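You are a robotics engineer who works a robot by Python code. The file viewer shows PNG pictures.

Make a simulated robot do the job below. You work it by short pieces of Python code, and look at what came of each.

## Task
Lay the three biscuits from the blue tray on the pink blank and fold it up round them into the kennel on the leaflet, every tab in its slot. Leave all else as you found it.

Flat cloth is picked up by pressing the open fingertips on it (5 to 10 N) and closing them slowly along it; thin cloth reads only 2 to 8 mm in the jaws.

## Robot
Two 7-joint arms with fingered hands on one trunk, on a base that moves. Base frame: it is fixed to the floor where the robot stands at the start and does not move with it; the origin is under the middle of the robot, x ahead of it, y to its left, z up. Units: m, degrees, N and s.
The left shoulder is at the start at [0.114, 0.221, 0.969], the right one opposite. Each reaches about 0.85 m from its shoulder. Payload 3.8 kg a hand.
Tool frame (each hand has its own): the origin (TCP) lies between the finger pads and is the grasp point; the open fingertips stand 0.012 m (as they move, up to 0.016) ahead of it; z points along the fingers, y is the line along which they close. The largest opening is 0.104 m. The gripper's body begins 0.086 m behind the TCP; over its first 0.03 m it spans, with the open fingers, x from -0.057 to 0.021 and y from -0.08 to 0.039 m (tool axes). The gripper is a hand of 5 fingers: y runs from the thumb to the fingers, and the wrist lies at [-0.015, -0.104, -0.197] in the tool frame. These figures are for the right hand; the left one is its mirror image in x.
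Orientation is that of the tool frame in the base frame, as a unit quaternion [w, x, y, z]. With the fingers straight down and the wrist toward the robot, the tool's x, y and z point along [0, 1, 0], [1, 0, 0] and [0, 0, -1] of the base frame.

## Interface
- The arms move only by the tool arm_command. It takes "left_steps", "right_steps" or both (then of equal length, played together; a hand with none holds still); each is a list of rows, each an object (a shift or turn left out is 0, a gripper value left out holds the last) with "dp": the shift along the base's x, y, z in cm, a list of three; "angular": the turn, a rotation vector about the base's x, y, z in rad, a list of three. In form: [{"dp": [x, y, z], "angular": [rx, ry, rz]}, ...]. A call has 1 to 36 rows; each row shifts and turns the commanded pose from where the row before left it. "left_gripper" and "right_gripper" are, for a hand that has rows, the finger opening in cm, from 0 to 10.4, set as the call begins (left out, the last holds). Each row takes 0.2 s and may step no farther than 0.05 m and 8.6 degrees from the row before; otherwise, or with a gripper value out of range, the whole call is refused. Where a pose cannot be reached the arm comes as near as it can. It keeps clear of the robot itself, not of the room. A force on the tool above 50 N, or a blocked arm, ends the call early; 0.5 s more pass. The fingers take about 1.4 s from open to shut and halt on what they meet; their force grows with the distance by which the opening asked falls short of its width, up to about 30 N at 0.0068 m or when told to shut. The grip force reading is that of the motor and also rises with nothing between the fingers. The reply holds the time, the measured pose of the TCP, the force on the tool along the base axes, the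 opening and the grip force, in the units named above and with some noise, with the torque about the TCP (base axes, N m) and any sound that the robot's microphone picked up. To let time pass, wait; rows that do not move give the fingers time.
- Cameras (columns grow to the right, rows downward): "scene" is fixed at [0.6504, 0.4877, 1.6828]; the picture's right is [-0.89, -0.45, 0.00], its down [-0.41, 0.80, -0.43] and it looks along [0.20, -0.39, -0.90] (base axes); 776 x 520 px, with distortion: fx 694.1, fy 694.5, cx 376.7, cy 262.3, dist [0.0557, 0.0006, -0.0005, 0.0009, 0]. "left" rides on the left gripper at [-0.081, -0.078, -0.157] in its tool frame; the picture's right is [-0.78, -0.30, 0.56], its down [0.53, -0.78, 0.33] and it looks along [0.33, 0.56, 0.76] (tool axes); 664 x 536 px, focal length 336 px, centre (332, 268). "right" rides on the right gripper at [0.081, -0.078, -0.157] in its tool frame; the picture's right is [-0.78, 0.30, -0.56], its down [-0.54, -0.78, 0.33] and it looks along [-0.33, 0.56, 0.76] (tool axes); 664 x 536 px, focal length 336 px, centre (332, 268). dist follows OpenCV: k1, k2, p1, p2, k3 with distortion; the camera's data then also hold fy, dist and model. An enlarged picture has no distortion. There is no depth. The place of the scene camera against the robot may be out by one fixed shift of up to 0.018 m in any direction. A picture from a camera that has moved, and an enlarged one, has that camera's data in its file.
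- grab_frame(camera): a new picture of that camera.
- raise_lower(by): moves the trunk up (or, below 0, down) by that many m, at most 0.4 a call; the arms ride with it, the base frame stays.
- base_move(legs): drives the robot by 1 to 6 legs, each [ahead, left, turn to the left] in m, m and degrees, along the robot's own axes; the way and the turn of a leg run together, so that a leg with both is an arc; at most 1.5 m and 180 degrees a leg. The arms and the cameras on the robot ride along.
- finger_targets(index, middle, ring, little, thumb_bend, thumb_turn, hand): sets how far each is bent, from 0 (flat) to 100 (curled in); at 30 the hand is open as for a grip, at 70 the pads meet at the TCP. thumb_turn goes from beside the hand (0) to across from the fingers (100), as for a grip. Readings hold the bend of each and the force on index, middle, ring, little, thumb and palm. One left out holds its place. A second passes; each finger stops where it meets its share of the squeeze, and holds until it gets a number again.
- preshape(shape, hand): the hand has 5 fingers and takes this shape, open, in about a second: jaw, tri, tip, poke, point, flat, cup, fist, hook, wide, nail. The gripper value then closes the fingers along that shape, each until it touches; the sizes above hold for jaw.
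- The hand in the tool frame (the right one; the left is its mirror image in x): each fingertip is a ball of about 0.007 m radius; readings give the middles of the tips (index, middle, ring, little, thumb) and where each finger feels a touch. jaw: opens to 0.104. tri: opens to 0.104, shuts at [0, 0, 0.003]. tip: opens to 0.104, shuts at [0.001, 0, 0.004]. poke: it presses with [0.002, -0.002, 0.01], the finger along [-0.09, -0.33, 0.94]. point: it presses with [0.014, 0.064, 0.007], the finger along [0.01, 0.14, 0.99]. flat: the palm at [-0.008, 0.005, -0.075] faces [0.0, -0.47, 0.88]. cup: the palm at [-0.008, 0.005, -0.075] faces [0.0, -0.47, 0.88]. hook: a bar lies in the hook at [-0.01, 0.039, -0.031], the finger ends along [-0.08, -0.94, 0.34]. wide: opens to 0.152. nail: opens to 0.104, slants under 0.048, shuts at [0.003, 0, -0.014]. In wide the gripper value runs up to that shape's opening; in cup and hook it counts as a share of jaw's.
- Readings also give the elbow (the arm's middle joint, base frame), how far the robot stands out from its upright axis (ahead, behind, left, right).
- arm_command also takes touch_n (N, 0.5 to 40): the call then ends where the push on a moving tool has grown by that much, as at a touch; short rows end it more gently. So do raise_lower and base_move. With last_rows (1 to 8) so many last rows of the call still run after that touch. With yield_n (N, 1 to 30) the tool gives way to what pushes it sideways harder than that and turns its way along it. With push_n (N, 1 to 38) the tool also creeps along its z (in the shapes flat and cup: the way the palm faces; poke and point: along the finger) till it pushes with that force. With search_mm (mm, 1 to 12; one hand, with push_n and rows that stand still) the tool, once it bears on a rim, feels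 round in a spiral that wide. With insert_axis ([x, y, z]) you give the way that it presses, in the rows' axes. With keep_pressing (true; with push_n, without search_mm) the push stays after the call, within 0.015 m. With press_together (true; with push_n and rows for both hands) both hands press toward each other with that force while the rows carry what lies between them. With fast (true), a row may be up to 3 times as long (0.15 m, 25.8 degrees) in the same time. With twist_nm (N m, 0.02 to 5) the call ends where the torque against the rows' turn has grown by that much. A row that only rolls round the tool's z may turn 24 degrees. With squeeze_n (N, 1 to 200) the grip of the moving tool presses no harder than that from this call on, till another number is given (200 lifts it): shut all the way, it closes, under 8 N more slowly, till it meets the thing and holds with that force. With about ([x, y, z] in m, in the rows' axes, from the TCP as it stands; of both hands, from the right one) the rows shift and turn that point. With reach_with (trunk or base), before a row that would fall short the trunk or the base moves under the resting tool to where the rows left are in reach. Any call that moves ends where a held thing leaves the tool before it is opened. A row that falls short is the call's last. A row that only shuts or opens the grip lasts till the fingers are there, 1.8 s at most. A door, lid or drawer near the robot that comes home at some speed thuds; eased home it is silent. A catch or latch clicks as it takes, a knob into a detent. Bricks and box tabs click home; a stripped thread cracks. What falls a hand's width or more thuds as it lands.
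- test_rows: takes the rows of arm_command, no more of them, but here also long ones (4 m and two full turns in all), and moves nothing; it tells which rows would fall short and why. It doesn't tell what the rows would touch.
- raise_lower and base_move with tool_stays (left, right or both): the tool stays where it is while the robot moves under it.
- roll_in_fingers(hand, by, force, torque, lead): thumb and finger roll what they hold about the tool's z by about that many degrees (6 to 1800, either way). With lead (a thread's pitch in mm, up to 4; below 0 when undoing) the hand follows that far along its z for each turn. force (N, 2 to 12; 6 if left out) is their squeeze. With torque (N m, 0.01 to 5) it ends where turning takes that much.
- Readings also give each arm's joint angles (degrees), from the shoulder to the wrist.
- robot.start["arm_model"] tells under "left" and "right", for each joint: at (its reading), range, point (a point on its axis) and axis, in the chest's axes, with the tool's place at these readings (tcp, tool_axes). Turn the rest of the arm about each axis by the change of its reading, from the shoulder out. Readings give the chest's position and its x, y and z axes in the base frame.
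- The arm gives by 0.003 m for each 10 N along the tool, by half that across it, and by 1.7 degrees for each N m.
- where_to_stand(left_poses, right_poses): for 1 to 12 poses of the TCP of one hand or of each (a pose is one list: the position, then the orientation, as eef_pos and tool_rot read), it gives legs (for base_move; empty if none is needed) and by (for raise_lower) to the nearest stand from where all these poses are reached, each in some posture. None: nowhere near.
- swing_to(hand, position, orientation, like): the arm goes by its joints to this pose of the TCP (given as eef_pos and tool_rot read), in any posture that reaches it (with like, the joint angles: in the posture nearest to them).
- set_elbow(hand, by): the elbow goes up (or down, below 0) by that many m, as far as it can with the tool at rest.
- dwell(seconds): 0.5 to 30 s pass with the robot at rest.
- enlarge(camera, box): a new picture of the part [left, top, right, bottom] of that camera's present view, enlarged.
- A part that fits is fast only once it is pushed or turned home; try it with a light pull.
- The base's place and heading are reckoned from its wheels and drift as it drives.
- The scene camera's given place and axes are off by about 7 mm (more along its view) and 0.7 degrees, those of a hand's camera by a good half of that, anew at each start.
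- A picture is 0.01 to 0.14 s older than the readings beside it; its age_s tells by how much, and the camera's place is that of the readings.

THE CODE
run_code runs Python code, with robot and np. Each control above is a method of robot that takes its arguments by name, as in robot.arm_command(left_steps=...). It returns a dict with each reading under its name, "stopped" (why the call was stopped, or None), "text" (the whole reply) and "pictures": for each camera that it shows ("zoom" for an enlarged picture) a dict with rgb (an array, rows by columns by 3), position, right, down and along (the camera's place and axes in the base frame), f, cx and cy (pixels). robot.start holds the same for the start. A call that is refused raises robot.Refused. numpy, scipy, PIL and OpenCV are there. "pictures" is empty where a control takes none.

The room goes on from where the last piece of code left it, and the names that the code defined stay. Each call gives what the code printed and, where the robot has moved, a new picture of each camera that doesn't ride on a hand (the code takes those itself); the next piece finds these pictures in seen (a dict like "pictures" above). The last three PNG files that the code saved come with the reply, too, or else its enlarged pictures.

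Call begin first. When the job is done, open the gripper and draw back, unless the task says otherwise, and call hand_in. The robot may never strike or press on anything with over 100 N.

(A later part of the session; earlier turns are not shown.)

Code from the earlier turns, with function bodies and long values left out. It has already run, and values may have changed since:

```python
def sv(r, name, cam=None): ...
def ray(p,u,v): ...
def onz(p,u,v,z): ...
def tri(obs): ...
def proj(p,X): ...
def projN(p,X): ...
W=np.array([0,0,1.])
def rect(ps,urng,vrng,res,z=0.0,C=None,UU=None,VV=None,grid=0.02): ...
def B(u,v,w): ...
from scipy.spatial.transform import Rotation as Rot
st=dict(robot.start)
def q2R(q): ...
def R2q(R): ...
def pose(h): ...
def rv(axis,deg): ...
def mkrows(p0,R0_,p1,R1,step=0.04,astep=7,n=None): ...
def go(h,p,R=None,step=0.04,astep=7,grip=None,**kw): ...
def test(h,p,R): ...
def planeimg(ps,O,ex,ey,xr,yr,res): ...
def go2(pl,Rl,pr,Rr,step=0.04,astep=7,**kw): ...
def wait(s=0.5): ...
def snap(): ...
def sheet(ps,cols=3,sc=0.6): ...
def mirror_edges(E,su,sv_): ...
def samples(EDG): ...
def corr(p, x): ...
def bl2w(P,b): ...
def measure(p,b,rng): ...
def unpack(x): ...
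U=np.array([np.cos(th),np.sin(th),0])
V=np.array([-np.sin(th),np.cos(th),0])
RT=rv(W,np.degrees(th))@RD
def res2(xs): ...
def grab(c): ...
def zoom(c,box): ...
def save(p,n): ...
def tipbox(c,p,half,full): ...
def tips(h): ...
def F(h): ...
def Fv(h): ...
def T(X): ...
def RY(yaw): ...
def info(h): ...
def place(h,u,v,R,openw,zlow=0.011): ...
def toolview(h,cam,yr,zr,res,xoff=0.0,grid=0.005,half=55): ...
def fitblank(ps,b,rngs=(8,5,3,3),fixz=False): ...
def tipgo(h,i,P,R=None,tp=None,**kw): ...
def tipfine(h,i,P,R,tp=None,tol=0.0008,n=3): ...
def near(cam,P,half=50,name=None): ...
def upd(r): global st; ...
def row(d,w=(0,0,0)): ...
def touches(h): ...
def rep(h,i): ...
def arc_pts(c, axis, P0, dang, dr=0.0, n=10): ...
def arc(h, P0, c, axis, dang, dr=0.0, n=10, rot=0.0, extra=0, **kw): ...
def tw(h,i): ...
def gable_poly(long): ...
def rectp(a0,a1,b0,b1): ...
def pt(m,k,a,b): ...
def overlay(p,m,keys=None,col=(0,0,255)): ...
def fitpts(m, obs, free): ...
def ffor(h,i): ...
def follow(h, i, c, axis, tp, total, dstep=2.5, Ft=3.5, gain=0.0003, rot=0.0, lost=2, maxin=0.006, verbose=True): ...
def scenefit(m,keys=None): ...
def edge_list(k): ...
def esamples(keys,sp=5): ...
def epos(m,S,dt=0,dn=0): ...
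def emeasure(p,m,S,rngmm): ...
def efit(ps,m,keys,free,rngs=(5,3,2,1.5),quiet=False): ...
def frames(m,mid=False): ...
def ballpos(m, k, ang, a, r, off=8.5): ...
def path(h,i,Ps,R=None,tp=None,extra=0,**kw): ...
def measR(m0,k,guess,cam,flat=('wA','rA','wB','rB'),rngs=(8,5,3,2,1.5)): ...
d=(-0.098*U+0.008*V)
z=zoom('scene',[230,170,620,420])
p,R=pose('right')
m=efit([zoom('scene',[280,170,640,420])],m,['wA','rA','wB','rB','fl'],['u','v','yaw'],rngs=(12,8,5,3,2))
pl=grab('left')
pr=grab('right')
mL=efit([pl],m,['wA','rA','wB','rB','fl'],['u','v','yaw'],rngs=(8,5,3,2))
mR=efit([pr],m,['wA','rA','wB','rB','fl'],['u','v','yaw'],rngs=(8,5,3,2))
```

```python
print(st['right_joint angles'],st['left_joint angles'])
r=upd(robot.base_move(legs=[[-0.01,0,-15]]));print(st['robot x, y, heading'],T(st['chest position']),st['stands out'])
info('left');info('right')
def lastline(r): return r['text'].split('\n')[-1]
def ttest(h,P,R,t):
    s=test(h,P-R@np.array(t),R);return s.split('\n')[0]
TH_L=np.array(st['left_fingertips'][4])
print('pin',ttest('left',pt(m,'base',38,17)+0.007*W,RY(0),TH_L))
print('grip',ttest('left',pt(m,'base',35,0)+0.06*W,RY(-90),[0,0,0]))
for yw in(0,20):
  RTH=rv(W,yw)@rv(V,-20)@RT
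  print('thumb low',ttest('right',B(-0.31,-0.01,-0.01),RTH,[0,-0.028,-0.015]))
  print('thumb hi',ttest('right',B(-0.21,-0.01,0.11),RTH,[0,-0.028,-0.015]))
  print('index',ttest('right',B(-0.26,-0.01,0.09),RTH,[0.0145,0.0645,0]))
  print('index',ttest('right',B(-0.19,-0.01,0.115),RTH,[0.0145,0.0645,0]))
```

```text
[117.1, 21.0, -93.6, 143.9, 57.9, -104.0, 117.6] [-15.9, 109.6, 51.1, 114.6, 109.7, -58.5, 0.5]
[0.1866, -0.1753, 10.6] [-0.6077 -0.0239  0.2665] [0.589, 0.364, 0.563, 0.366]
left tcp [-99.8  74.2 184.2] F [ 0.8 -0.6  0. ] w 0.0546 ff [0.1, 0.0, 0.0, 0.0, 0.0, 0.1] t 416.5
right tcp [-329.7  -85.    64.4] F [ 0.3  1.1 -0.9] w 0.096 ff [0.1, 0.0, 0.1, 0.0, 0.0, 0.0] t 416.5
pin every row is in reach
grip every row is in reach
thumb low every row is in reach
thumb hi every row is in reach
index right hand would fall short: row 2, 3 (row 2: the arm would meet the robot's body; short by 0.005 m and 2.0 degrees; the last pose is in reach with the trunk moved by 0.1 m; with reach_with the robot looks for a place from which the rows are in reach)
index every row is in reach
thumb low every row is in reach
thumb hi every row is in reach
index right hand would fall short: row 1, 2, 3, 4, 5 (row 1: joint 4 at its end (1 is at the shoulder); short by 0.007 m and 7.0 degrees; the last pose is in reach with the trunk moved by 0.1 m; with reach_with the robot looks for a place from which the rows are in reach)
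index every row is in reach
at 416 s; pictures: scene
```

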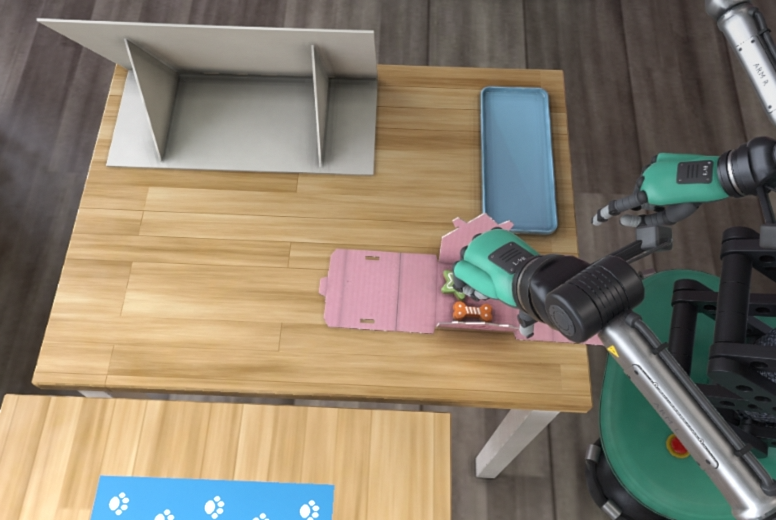

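```python
r=upd(robot.raise_lower(by=0.07));print(T(st['chest position']));info('left');info('right')
go('left',B(0.0,0.06,0.20),RY(0))
go('right',B(-0.30,-0.06,0.13),rv(W,5)@rv(V,-15)@RT)
upd(robot.preshape(shape='nail',hand='right'))
upd(robot.arm_command(right_steps=[{},{}],right_gripper=4))
upd(robot.finger_targets(hand='right',index=93));wait(1.5)
print(st['right_fingertips'],st['right_bend'],st['right_joint angles'],st['left_joint angles'])
pl=grab('left');pr=grab('right')
mL=efit([pl],m,['wA','rA','wB','rB','fl'],['u','v','yaw'],rngs=(8,5,3,2))
mR=efit([pr],m,['wA','rA','wB','rB','fl'],['u','v','yaw'],rngs=(8,5,3,2))
sheet([overlay(pl,mL),overlay(pr,mR)],2,1).save('z1.png')
```

```text
[-0.6403 -0.0165  0.3475]
left tcp [-99.2  74.8 253. ] F [-0.5  0.2 -0.2] w 0.0546 ff [0.1, 0.0, 0.0, 0.0, 0.1, 0.0] t 417.9
right tcp [-329.4  -85.8  132. ] F [ 0.1 -0.8  0.8] w 0.096 ff [0.1, 0.1, 0.0, 0.0, 0.0, 0.0] t 417.9
  go right err mm 4.1 deg 0.2
[[0.0046, -0.0146, -0.0446], [-0.0094, -0.0031, -0.0469], [-0.0251, -0.0074, -0.0563], [-0.0356, -0.0077, -0.0611], [0.0013, -0.028, -0.0149]] [93.0, 93.0, 95.0, 96.0, 42.0, 100.0] [88.7, 28.3, -90.4, 142.0, 24.4, -95.6, 87.6] [-31.7, 140.5, 39.2, 97.0, 85.9, -52.2, 69.6]
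{'u': -102.3, 'v': 6.17, 'yaw': -1.5} n [64] med mm 0.12
{'u': -102.11, 'v': 5.69, 'yaw': -1.58} n [125] med mm 0.15
at 426 s; pictures: scene, z1.png
```

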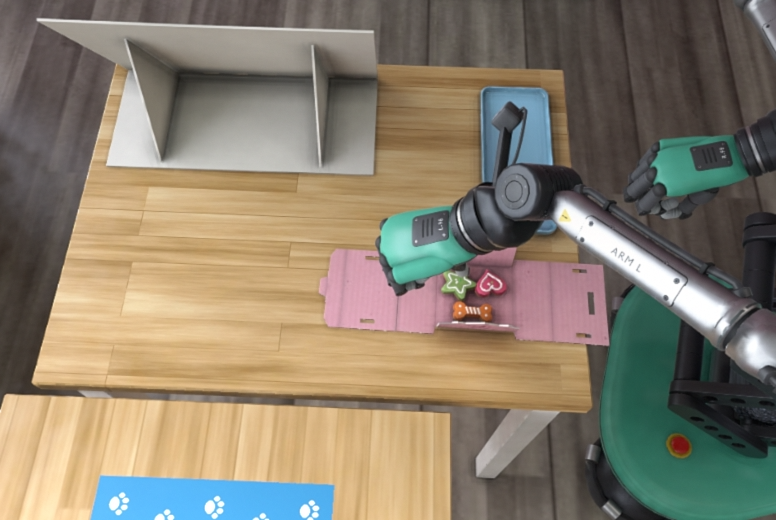

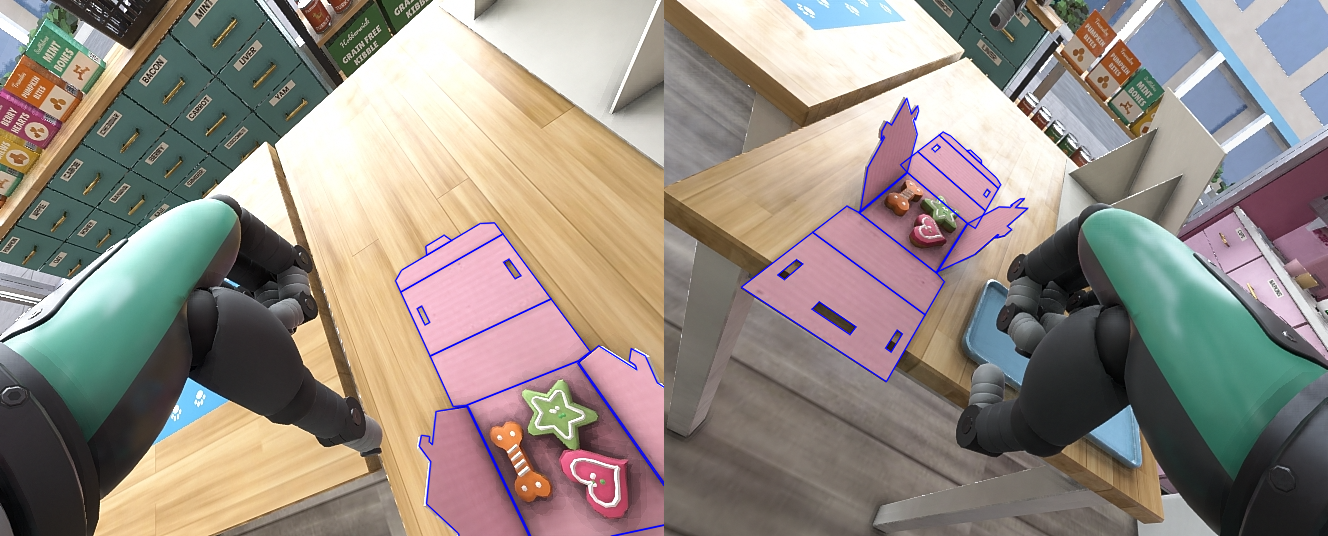

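```python
m.update(u=-102.2,v=5.9,yaw=-1.54)
def boxrect(ps,m,ur,vr,res,z,grid=0.01):
    f=frames(m)['base'];C=f[0].copy();C[2]=0.74
    return rect(ps,ur,vr,res,z=z,C=C,UU=f[1],VV=f[2],grid=grid)
boxrect([pl],m,(-0.06,0.07),(-0.06,0.06),0.00025,0.012).save('z1.png')
PINB=pt(m,'base',40,19);PINB[2]=0.74
RL0=RY(0)
tipgo('left',4,PINB+0.16*W+0.01*U,RL0,step=0.02)
tipgo('left',4,PINB+0.03*W+0.003*U,RL0,step=0.015)
tipfine('left',4,PINB+0.025*W,RL0);rep('left',4);print(T(st['left_elbow']))
go('right',B(-0.30,-0.08,0.10),rv(W,15)@rv(V,-20)@RT)
save(grab('right'),'z2.png');save(grab('left'),'z3.png')
```

```text
left tip [-62.3  23.7  25.1] F [-0.5  0.4  0.7] ff [0.1, 0.0, 0.0, 0.0, 0.1, 0.0] touch []
[-0.2699  0.2695  0.3929]
  go right err mm 19.1 deg 5.6
at 432 s; pictures: scene, z1.png, z2.png, z3.png
```

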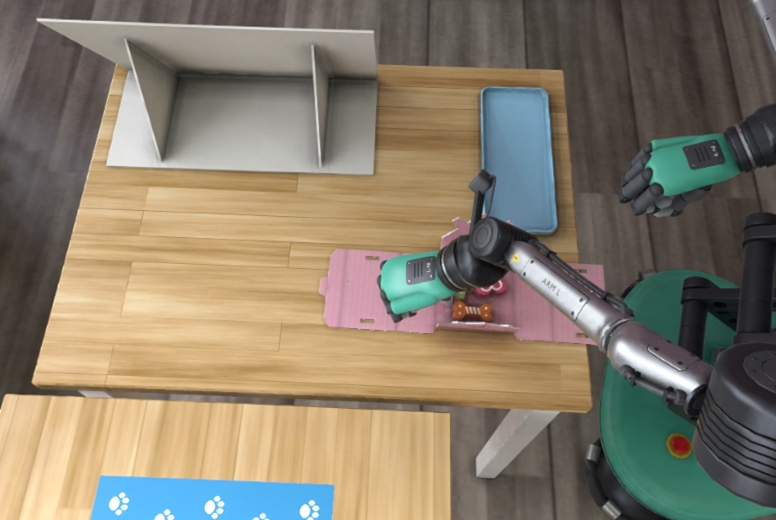

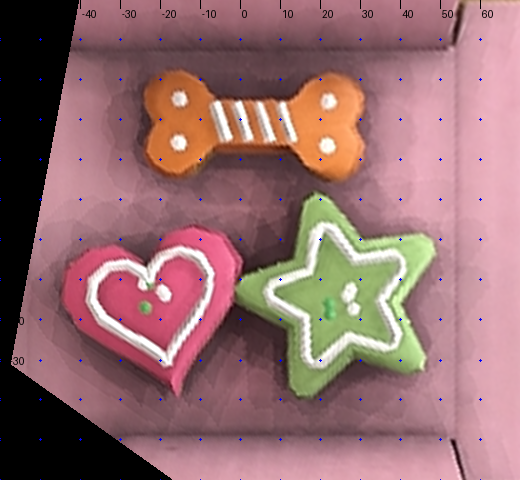

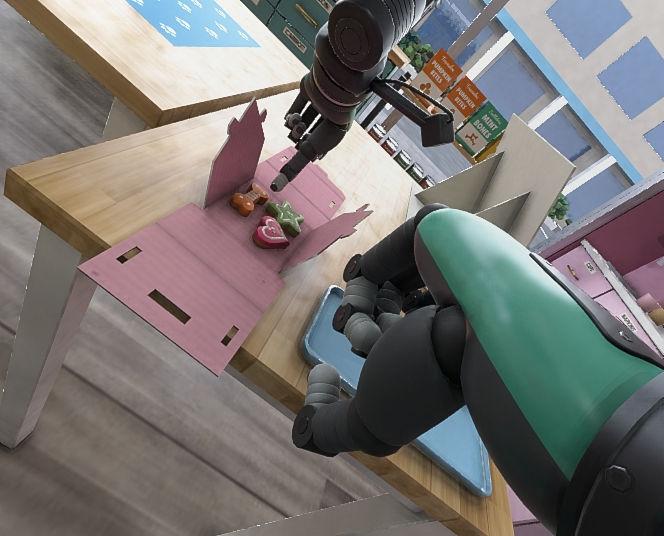

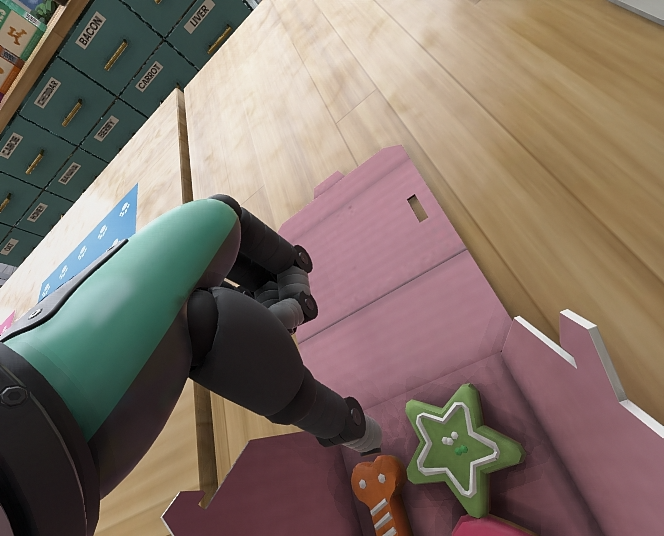

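```python
PINB=pt(m,'base',40.5,16.5);PINB[2]=0.74
tipgo('left',4,PINB+0.004*W,RL0,step=0.001,touch_n=2);rep('left',4)
r=upd(robot.arm_command(left_steps=[{}]*6,push_n=10,keep_pressing=True));rep('left',4)
RTH=rv(W,0)@rv(V,-20)@RT
def wing(m,wA,rA,a,d,off=8.5):
    mm=dict(m,wA=wA,rA=rA);o,e1,e2=frames(mm,mid=True)['rA'];o2=frames(mm)['rA'][0];n=(o2-o)/np.linalg.norm(o2-o)
    return o+e1*a/1000+e2*d/1000-n*off/1000
Pu=wing(m,0,0,0,66,13);print(T(Pu))
t=st['right_fingertips'][4]
for P in (Pu-0.05*U+0.05*W,Pu-0.05*U,Pu): print(ttest('right',P,RTH,t))
```

```text
STOPPED: stopped in row 20 (left hand): the force on the tool changed by as much as was asked; the commanded pose now l
left tip [-61.8  20.3  10.6] F [0.8 0.6 0.9] ff [0.0, 0.0, 0.0, 0.0, 0.9, 0.1] touch [[-60.4, 21.8, 3.4]]
left tip [-60.7  19.5   8. ] F [ 1.9 -0.9 10. ] ff [0.1, 0.0, 0.0, 0.1, 9.3, 0.0] touch [[-60.7, 20.2, 2.0]]
[-0.2783  0.0106 -0.0121]
every row is in reach
every row is in reach
every row is in reach
at 438 s; pictures: scene
```

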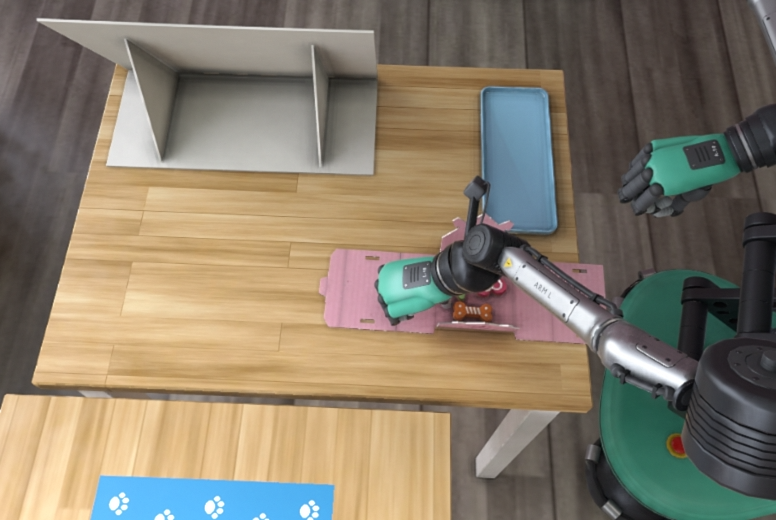

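```python
Pu=wing(m,0,0,0,67,12)
tipgo('right',4,Pu-0.04*U+0.06*W,RTH,step=0.02)
tipgo('right',4,Pu-0.04*U+0.0*W,RTH,step=0.01)
tipfine('right',4,Pu-0.035*U,RTH);rep('right',4)
tipgo('right',4,Pu,RTH,step=0.004);rep('right',4)
save(grab('right'),'z1.png')
```

```text
right tip [-314.7   10.7  -11.7] F [ 0.3  0.1 -0.2] ff [0.0, 0.1, 0.0, 0.0, 0.0, 0.0] touch []
right tip [-280.     9.9  -11.1] F [-0.6 -0.5 -0.2] ff [0.0, 0.0, 0.0, 0.0, 0.0, 0.0] touch []
at 445 s; pictures: scene, z1.png
```

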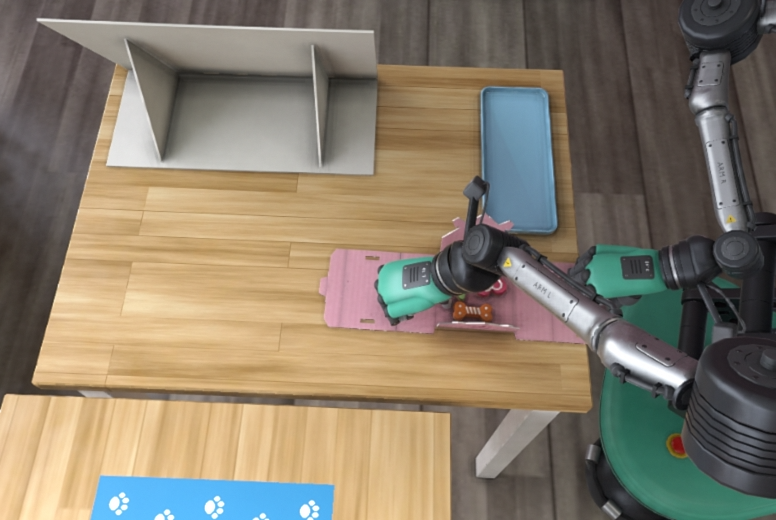

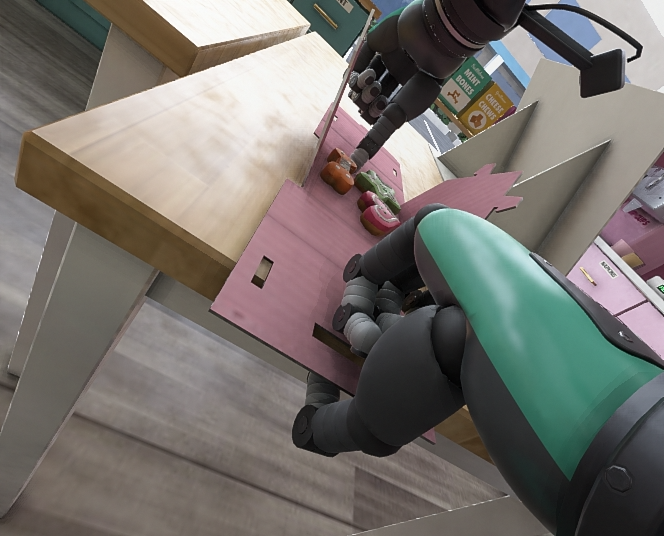

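```python
def phi(a): return min(11,0.44*a)
path('right',4,[wing(m,a,phi(a),0,67) for a in np.linspace(0,30,15)[1:]],RTH,extra=2);rep('right',4);rep('left',4)
pr=grab('right');mR=efit([pr],dict(m,wA=30,rA=11),['wA','rA'],['wA','rA'],rngs=(8,5,3,2));im1=overlay(pr,mR)
path('right',4,[wing(m,a,phi(a),0,67) for a in np.linspace(30,55,11)[1:]],RTH,extra=2);rep('right',4);rep('left',4)
pr=grab('right');im2=overlay(pr,dict(m,wA=55,rA=11))
sheet([im1,im2],2,1).save('z1.png')
```

```text
right tip [-261.9   11.    66. ] F [-0.8 -0.3 -0.8] ff [0.0, 0.0, 0.0, 0.0, 0.4, 0.0] touch [[-256.2, 10.3, 70.5]]
left tip [-60.9  19.8   8.1] F [ 1.7 -0.2  9. ] ff [0.0, 0.0, 0.0, 0.1, 9.6, 0.0] touch [[-61.2, 19.2, 2.3]]
{'wA': 36.13, 'rA': 7.23} n [38] med mm 0.37
right tip [-223.8    9.9  104.8] F [ 0.1 -0.5 -0.3] ff [0.0, 0.0, 0.0, 0.1, 0.3, 0.1] touch [[-215.9, 9.5, 107.3]]
left tip [-60.9  20.1   8.1] F [ 1.6 -0.1  9.5] ff [0.0, 0.1, 0.0, 0.1, 9.4, 0.1] touch [[-61.4, 19.8, 2.2]]
at 451 s; pictures: scene, z1.png
```

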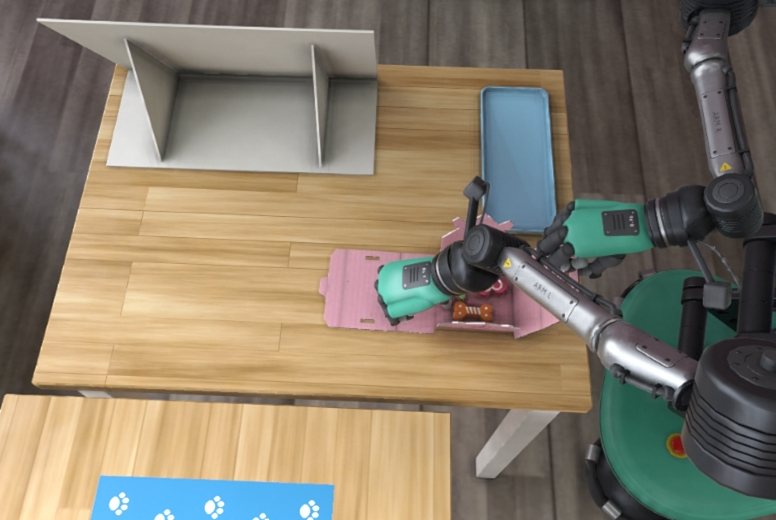

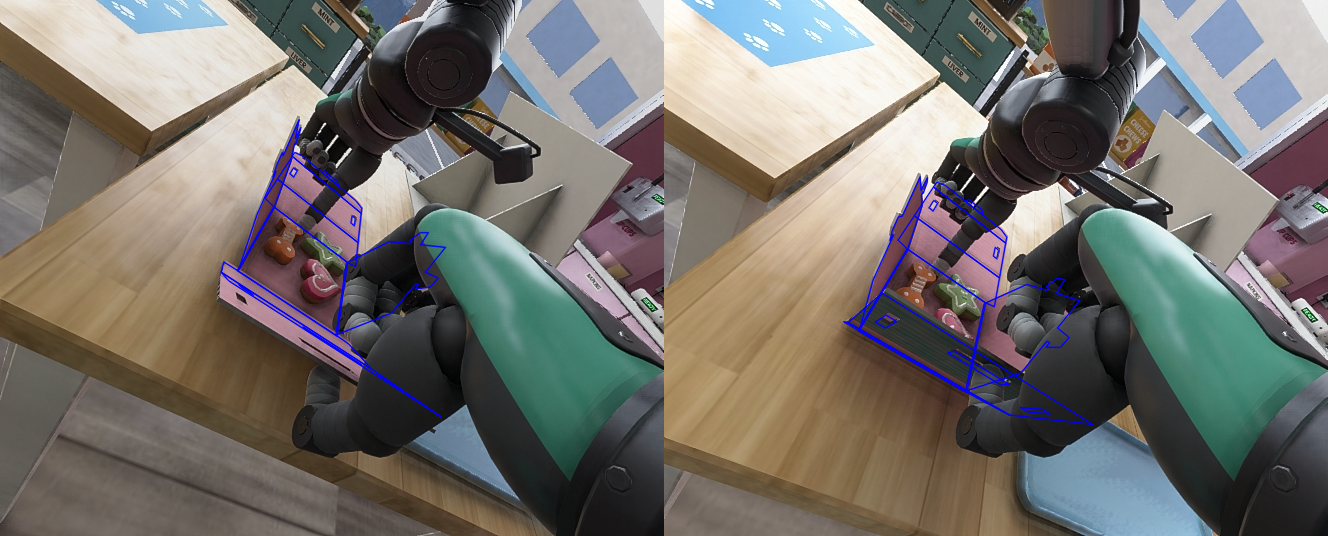

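```python
path('right',4,[wing(m,a,11,0,67) for a in np.linspace(55,66,6)[1:]],RTH,extra=2);rep('right',4)
path('right',4,[wing(m,a,f,0,67) for a,f in zip(np.linspace(66,39,13)[1:],np.linspace(11,0,13)[1:])],RTH,extra=2);rep('right',4)
path('right',4,[wing(m,39,0,0,d) for d in np.linspace(67,125,9)[1:]],RTH,extra=1);rep('right',4)
pr=grab('right');print(T(tips('right'))*1000)
save(overlay(pr,dict(m,wA=41,rA=0),['wA','rA']),'z1.png')
```

```text
right tip [-202.4    8.   114.7] F [-0.6 -0.1  0.6] ff [0.0, 0.1, 0.0, 0.0, 0.3, 0.0] touch [[-194.1, 7.2, 116.2]]
right tip [-257.9   10.8   70.3] F [ 0.7  0.2 -0.2] ff [0.0, 0.0, 0.1, 0.0, 0.0, 0.0] touch []
right tip [-303.7   11.1  106.9] F [ 1.2 -0.1 -0.1] ff [0.0, 0.0, 0.0, 0.0, 0.1, 0.1] touch []
[[-300.1987   14.0054  139.484 ]
 [-290.1655    0.0125  145.573 ]
 [-297.4069  -15.7086  152.9044]
 [-299.3203  -26.2175  157.2956]
 [-303.7206   11.144   106.889 ]]
at 457 s; pictures: scene, z1.png
```

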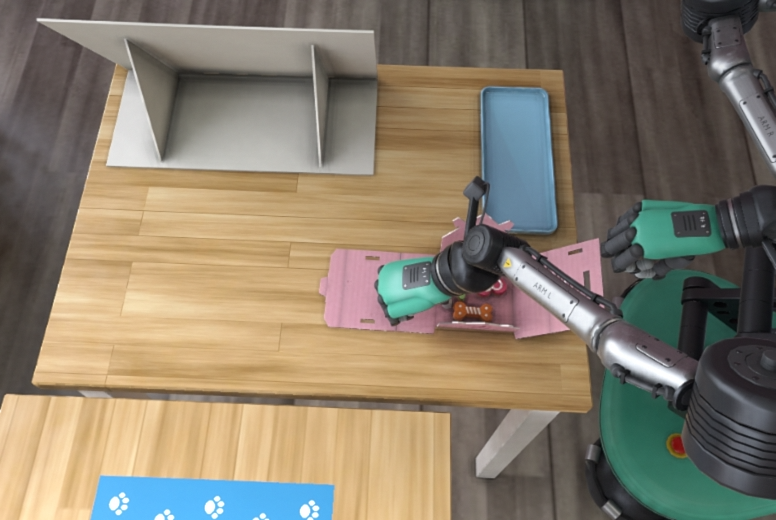

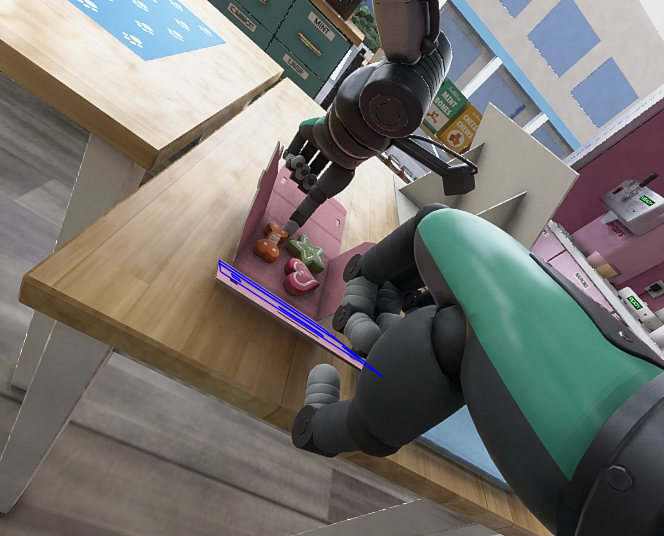

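```python
mR=fitpts(dict(m,wA=37,rA=0),[(pr,'rA',62.35,76.6,217,274)],['wA'])
TI=[0.0145,0.0645,0]
E=pt(mR,'rA',0,76.6);print(T(E))
for pit in (10,15,20):
  for yw in (0,-15):
    R=rv(W,yw)@rv(V,-pit)@RT
    print(pit,yw,ttest('right',E-0.012*U-0.016*W,R,TI)[:150])
```

```text
{'wA': 40.0} res mm [0.3 0.2]
[-0.2575  0.0101  0.0863]
10 0 every row is in reach
10 -15 every row is in reach
15 0 every row is in reach
15 -15 right hand would fall short: row 2 (row 2: the arm would meet the robot's body; short by 0.016 m and 3.0 degrees; the last pose is in reach with the t
20 0 every row is in reach
20 -15 right hand would fall short: row 2 (row 2: the arm would meet the robot's body; short by 0.025 m and 5.0 degrees; the last pose is in reach with the t
at 457 s; pictures: scene
```

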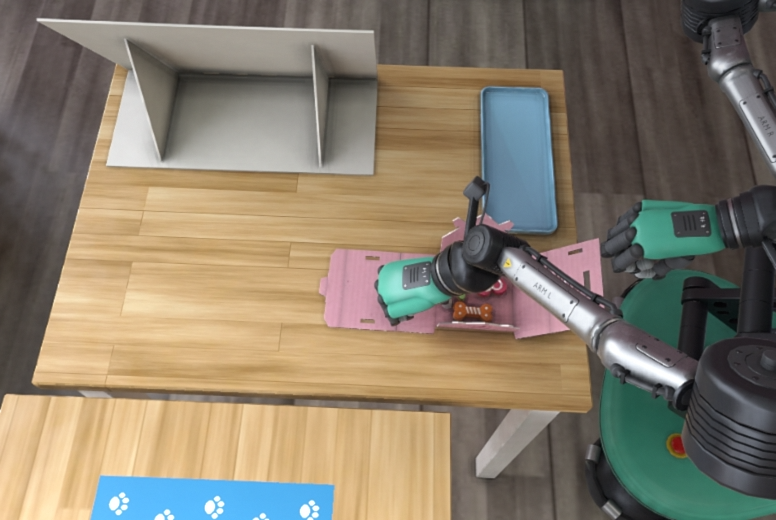

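```python
m['wA']=40.0
def go(h,p,R=None,step=0.04,astep=7,grip=None,**kw):
    p0,R0_=pose(h)
    if R is None: R=R0_
    rows=mkrows(p0,R0_,np.array(p,float),R,step,astep)
    r=None
    while rows:
        a={h+'_steps':rows[:36]}
        if grip is not None: a[h+'_gripper']=grip
        r=upd(robot.arm_command(**a,**kw)); rows=rows[36:]
        if r.get('stopped'): break
    p1,R1=pose(h)
    e=np.linalg.norm(p1-p); ea=np.degrees(np.linalg.norm(Rot.from_matrix(R1@R.T).as_rotvec()))
    if (e>0.005 or ea>2) and 'touch_n' not in kw:
        print('  go',h,'err mm %.1f deg %.1f'%(e*1000,ea),lastline(r)[:200])
        if e>0.008: raise RuntimeError('fell short')
    return r
R10=rv(V,-10)@RT;R20=rv(V,-20)@RT
p,R=pose('right');go('right',p+0.02*W-0.02*U,R10,step=0.01)
upd(robot.preshape(shape='point',hand='right'));wait(1)
print(st['right_fingertips'][0]);rep('right',0)
tipgo('right',0,E-0.016*U+0.03*W,R10,step=0.015);rep('right',0)
tipgo('right',0,E-0.016*U-0.005*W,R10,step=0.008)
tipgo('right',0,E-0.010*U-0.016*W,rv(V,-18)@RT,step=0.004,astep=3);rep('right',0)
save(grab('right'),'z1.png')
```

```text
[0.0137, 0.0633, 0.0005]
right tip [-227.7   22.9  134.2] F [-0.6  0.8  0.7] ff [0.1, 0.0, 0.0, 0.1, 0.1, 0.0] touch []
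right tip [-273.4   11.   117.7] F [-0.3 -0.8  0.2] ff [0.0, 0.1, 0.0, 0.0, 0.0, 0.0] touch []
right tip [-266.9    8.3   70.5] F [-0.2 -0.1  0. ] ff [0.0, 0.1, 0.0, 0.0, 0.0, 0.1] touch []
at 465 s; pictures: scene, z1.png
```

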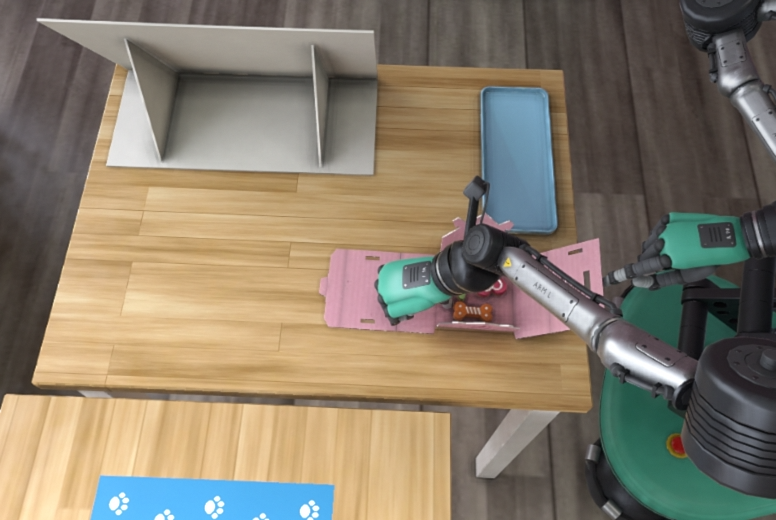

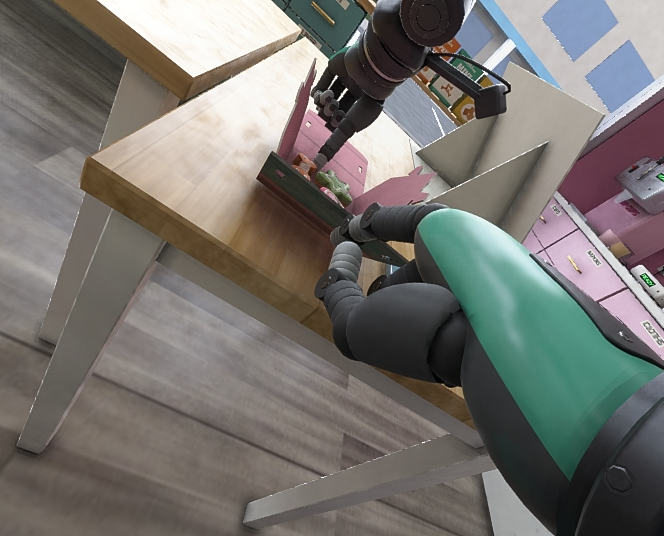

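```python
angs=np.linspace(34,86,21)[1:]
path('right',0,[wing(m,a,min(11,(a-34)*0.5),0,67,8) for a in angs],[rv(V,-(18+8*(k+1)/20))@RT for k in range(20)],extra=2);rep('right',0);rep('left',4)
R26=rv(V,-26)@RT
p1=grab('right')
path('right',0,[wing(m,a,f,0,67,8) for a,f in zip(np.linspace(86,90,9)[1:],np.linspace(11,28,9)[1:])],R26,extra=2);rep('right',0);rep('left',4)
p2=grab('right')
sheet([overlay(p1,dict(m,wA=86,rA=11),['wA','rA','gL','gR']),overlay(p2,dict(m,wA=90,rA=28),['wA','rA','gL','gR'])],2,1).save('z1.png');save(p2,'z2.png')
```

```text
right tip [-161.1    7.4  123.1] F [-0.7 -0.  -0.1] ff [0.3, 0.0, 0.1, 0.0, 0.0, 0.1] touch []
left tip [-62.6  20.    7.6] F [ 1.6 -0.3  9.5] ff [0.0, 0.0, 0.1, 0.0, 9.5, 0.0] touch [[-62.8, 20.2, 0.9]]
right tip [-133.8    6.6  118.8] F [-1.4 -0.2 -0.2] ff [0.9, 0.0, 0.0, 0.1, 0.1, 0.1] touch [[-126.7, 2.7, 117.5]]
left tip [-62.7  20.2   7.6] F [ 0.9 -0.2  8.8] ff [0.1, 0.0, 0.1, 0.1, 9.3, 0.0] touch [[-62.6, 20.7, 1.5]]
at 471 s; pictures: scene, z1.png, z2.png
```

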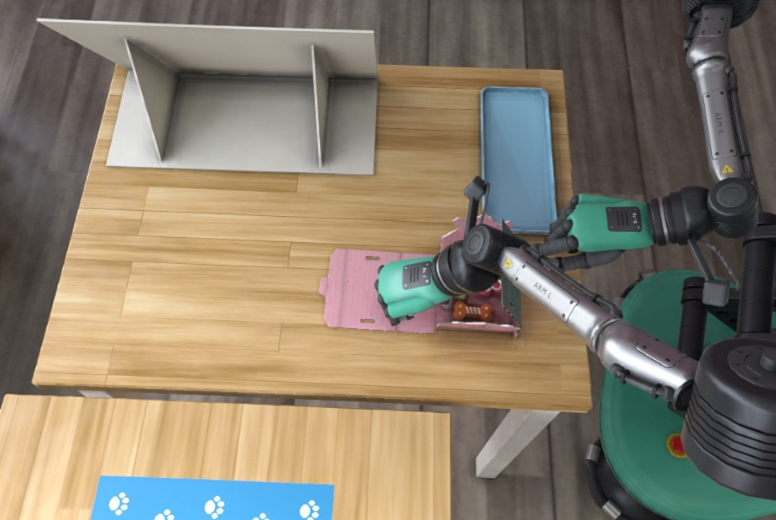

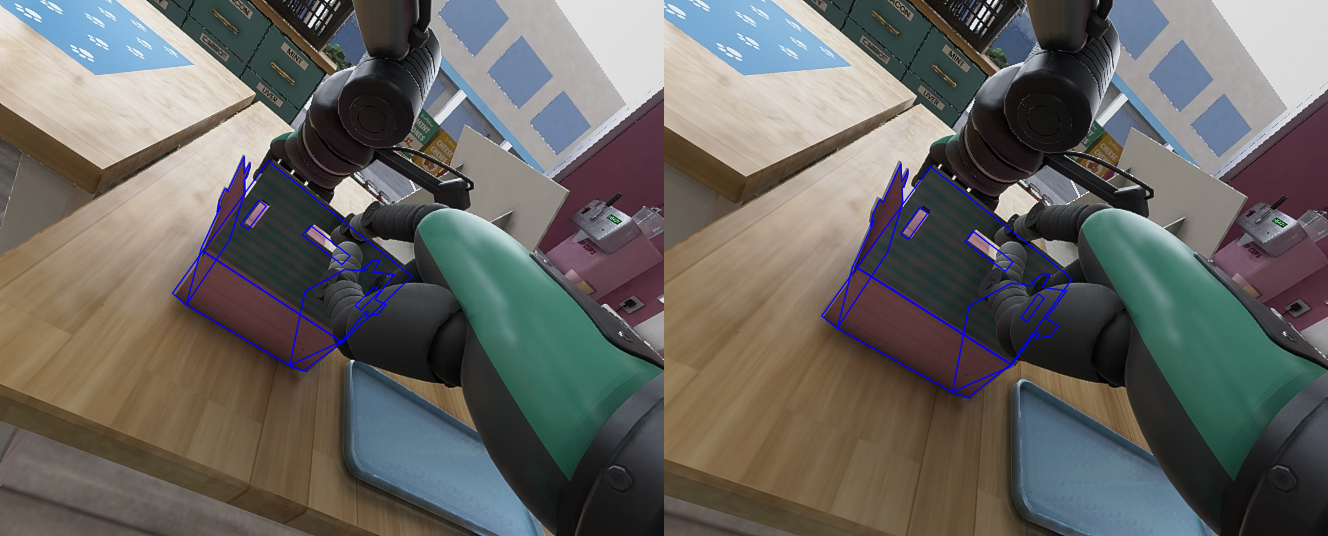

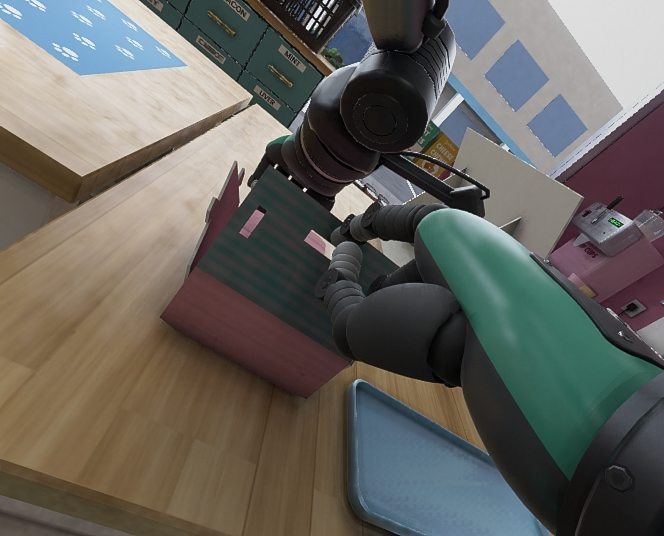

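```python
path('right',0,[wing(m,90,f,0,67,8) for f in np.linspace(28,44,9)[1:]],R26,extra=2);rep('right',0);rep('left',4)
p1=grab('right');pL1=grab('left')
path('right',0,[wing(m,a,f,0,67,8) for a,f in zip(np.linspace(90,54,19)[1:],np.linspace(44,16,19)[1:])],R26,extra=2);rep('right',0)
p2=grab('right')
sheet([overlay(p1,dict(m,wA=90,rA=44),['wA','rA','gL','gR']),overlay(p2,dict(m,wA=64,rA=19),['wA','rA','gL','gR'])],2,1).save('z1.png');save(p2,'z2.png')
```

```text
right tip [-116.1    7.6  109.8] F [-0.4 -0.7  0.3] ff [0.6, 0.1, 0.1, 0.1, 0.0, 0.1] touch [[-107.6, 5.2, 109.2]]
left tip [-62.7  20.1   7.6] F [ 1.5 -0.4  8.5] ff [0.0, 0.0, 0.0, 0.1, 9.4, 0.0] touch [[-62.7, 20.5, 1.2]]
right tip [-220.1    7.7  104.1] F [ 0.1  0.7 -0.1] ff [0.0, 0.0, 0.0, 0.0, 0.1, 0.0] touch []
at 478 s; pictures: scene, z1.png, z2.png
```

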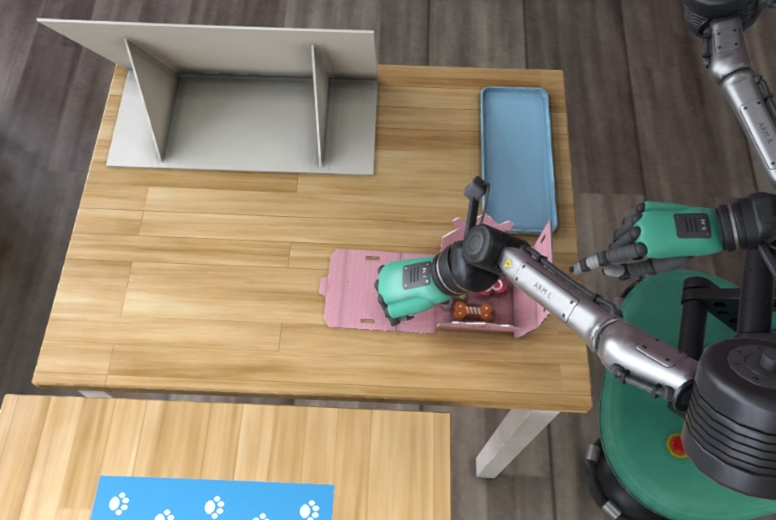

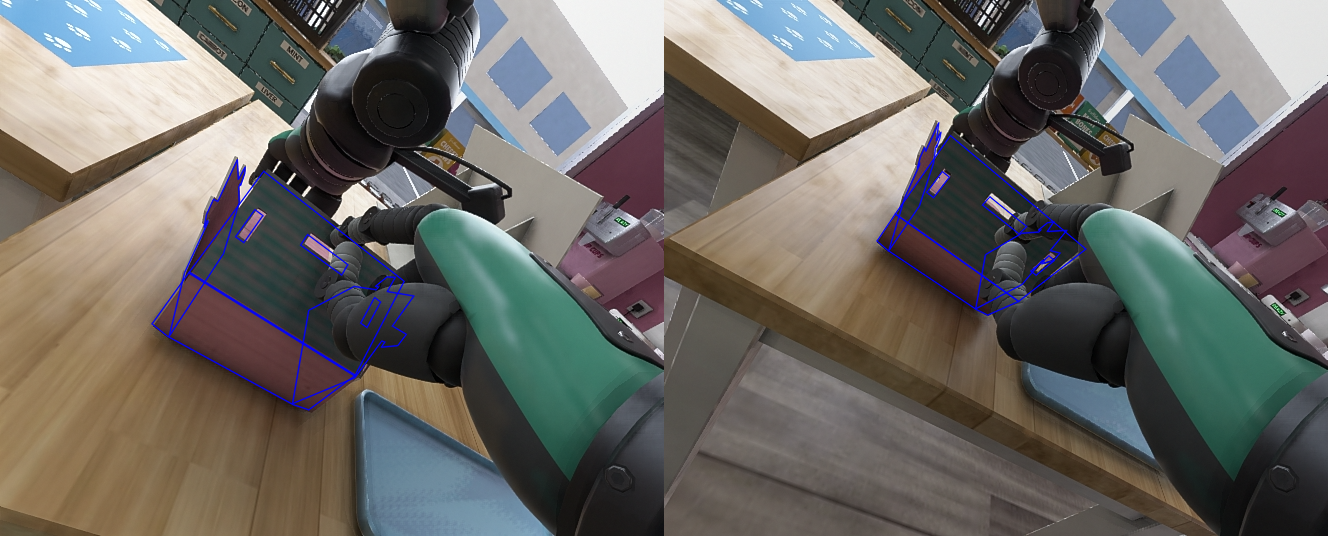

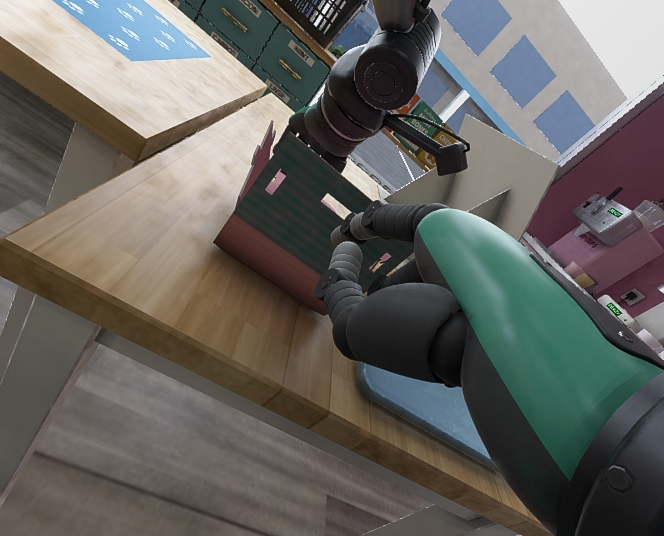

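```python
m.update(wA=64.0,rA=19.0)
r=upd(robot.arm_command(left_steps=[{}]*5,push_n=1));rep('left',4)
p,R=pose('left');go('left',p+0.02*W,R,step=0.004);go('left',p+0.15*W+0.015*U,R,step=0.015)
RG90=RY(-90+m['yaw'])
go('left',pt(m,'base',35,0)+0.17*W,RG90,step=0.015,astep=6)
print(st['left_joint angles'],T(st['left_elbow']))
upd(robot.preshape(shape='wide',hand='left'));wait(1)
print(st['left_fingertips'],st['left_bend'],st['left_grip_width'])
ims=[np.array(toolview('left','right',(-0.12,0.12),(-0.12,0.02),0.0003,0.0,grid=0.01,half=150))]
upd(robot.arm_command(left_steps=[{},{}],left_gripper=10.3));wait(1)
print(st['left_fingertips'],st['left_bend'],st['left_grip_width'])
ims.append(np.array(toolview('left','right',(-0.12,0.12),(-0.12,0.02),0.0003,0.0,grid=0.01,half=150)))
upd(robot.finger_targets(hand='left',index=4,middle=4,ring=4,little=4,thumb_bend=2));wait(1.5)
print(st['left_fingertips'],st['left_bend'],st['left_grip_width'])
ims.append(np.array(toolview('left','right',(-0.12,0.12),(-0.12,0.02),0.0003,0.0,grid=0.01,half=150)))
sheet(ims,2,1).save('z1.png');save(grab('right'),'z2.png')
```

```text
left tip [-62.1  20.4   8.4] F [-1.3  0.8  1.8] ff [0.1, 0.0, 0.1, 0.0, 2.3, 0.0] touch [[-62.0, 21.4, 2.4]]
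[-56.9, 131.8, 66.4, 83.2, 134.1, -58.8, -55.3] [-0.2967  0.3274  0.3992]
[[-0.0053, 0.0835, -0.0144], [0.0106, 0.0827, -0.0124], [0.0282, 0.0829, -0.0173], [0.0461, 0.0777, -0.0386], [0.0001, -0.0841, -0.0143]] [14.0, 16.0, 13.0, 0.0, 0.0, 100.0] 0.151
[[-0.0057, 0.0569, 0.003], [0.0105, 0.0577, 0.0041], [0.027, 0.0586, 0.0005], [0.0426, 0.0572, -0.0189], [0.0004, -0.0589, 0.0011]] [31.0, 31.0, 30.0, 30.0, 34.0, 98.0] 0.1035
[[-0.011, 0.092, -0.0208], [0.0112, 0.1, -0.0132], [0.032, 0.0931, -0.0196], [0.0519, 0.0735, -0.0332], [0.002, -0.0769, -0.0075]] [5.0, 4.0, 4.0, 3.0, 10.0, 100.0] 0.1551
at 494 s; pictures: scene, z1.png, z2.png
```

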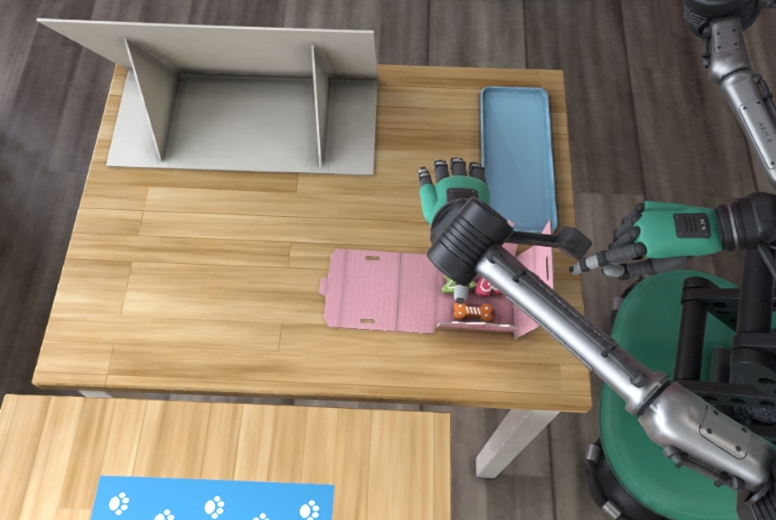

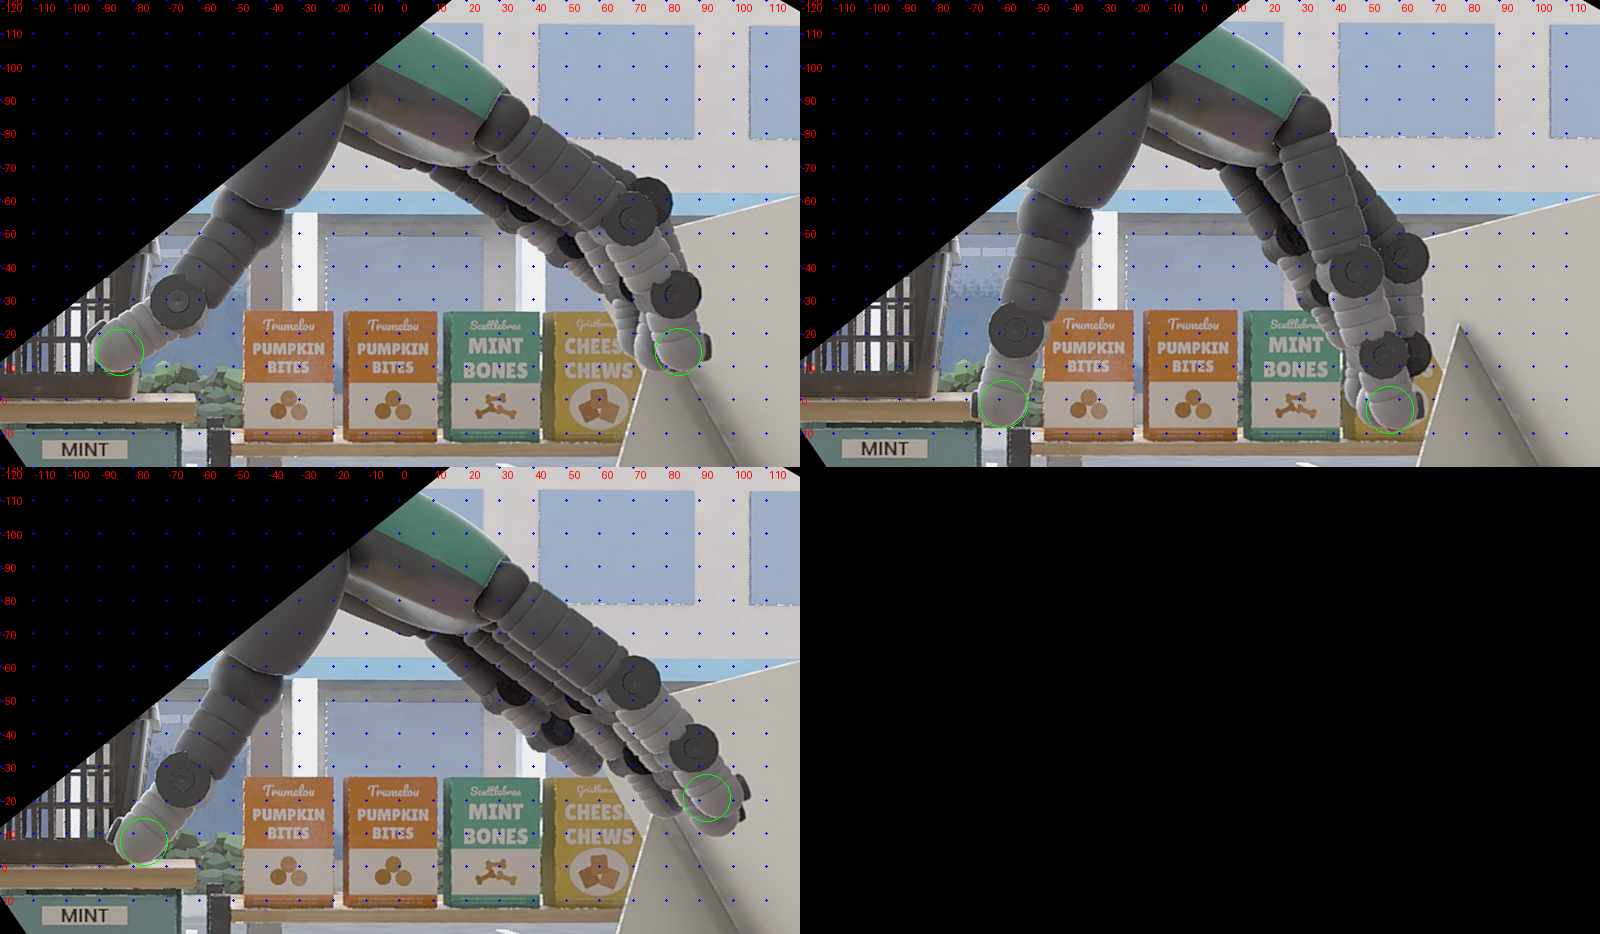

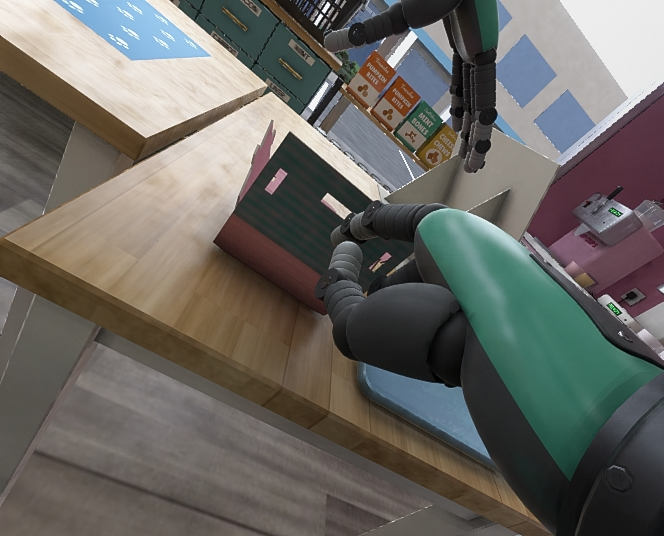

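```python
upd(robot.preshape(shape='wide',hand='left'));wait(1)
WT={};ims=[]
for g in(15.2,14.0,12.8,11.6,10.4):
    upd(robot.arm_command(left_steps=[{},{}],left_gripper=g));tt=[]
    for k in range(3): wait(0.5);tt.append(st['left_fingertips'])
    WT[g]=np.mean(tt,0);print(g,(WT[g][[0,1,2,4]]*1000).round(1).tolist())
    if g in(14.0,12.8,11.6,10.4): ims.append(np.array(toolview('left','right',(-0.10,0.10),(-0.07,0.02),0.00025,0.0,grid=0.01,half=130)))
sheet(ims,2,1).save('z1.png')
upd(robot.arm_command(left_steps=[{},{}],left_gripper=15.2));wait(1)
pl=grab('left');pr=grab('right')
sheet([overlay(pl,m),overlay(pr,m)],2,1).save('z2.png')
```

```text
15.2 [[-5.9, 81.7, -13.0], [10.8, 82.6, -13.1], [26.5, 83.1, -17.4], [0.6, -83.7, -15.0]]
14.0 [[-5.4, 75.6, -9.0], [11.3, 75.9, -7.8], [27.6, 78.2, -12.1], [0.4, -78.2, -9.5]]
12.8 [[-6.1, 70.7, -5.3], [10.5, 71.6, -3.0], [27.3, 71.6, -7.0], [-0.3, -70.1, -4.7]]
11.6 [[-5.4, 63.6, 0.7], [10.7, 64.9, 1.2], [26.8, 65.6, -2.9], [0.1, -66.1, -0.7]]
10.4 [[-5.5, 53.9, 4.0], [10.7, 58.9, 3.9], [26.9, 60.2, -0.2], [0.6, -58.8, 1.9]]
at 511 s; pictures: scene, z1.png, z2.png
```

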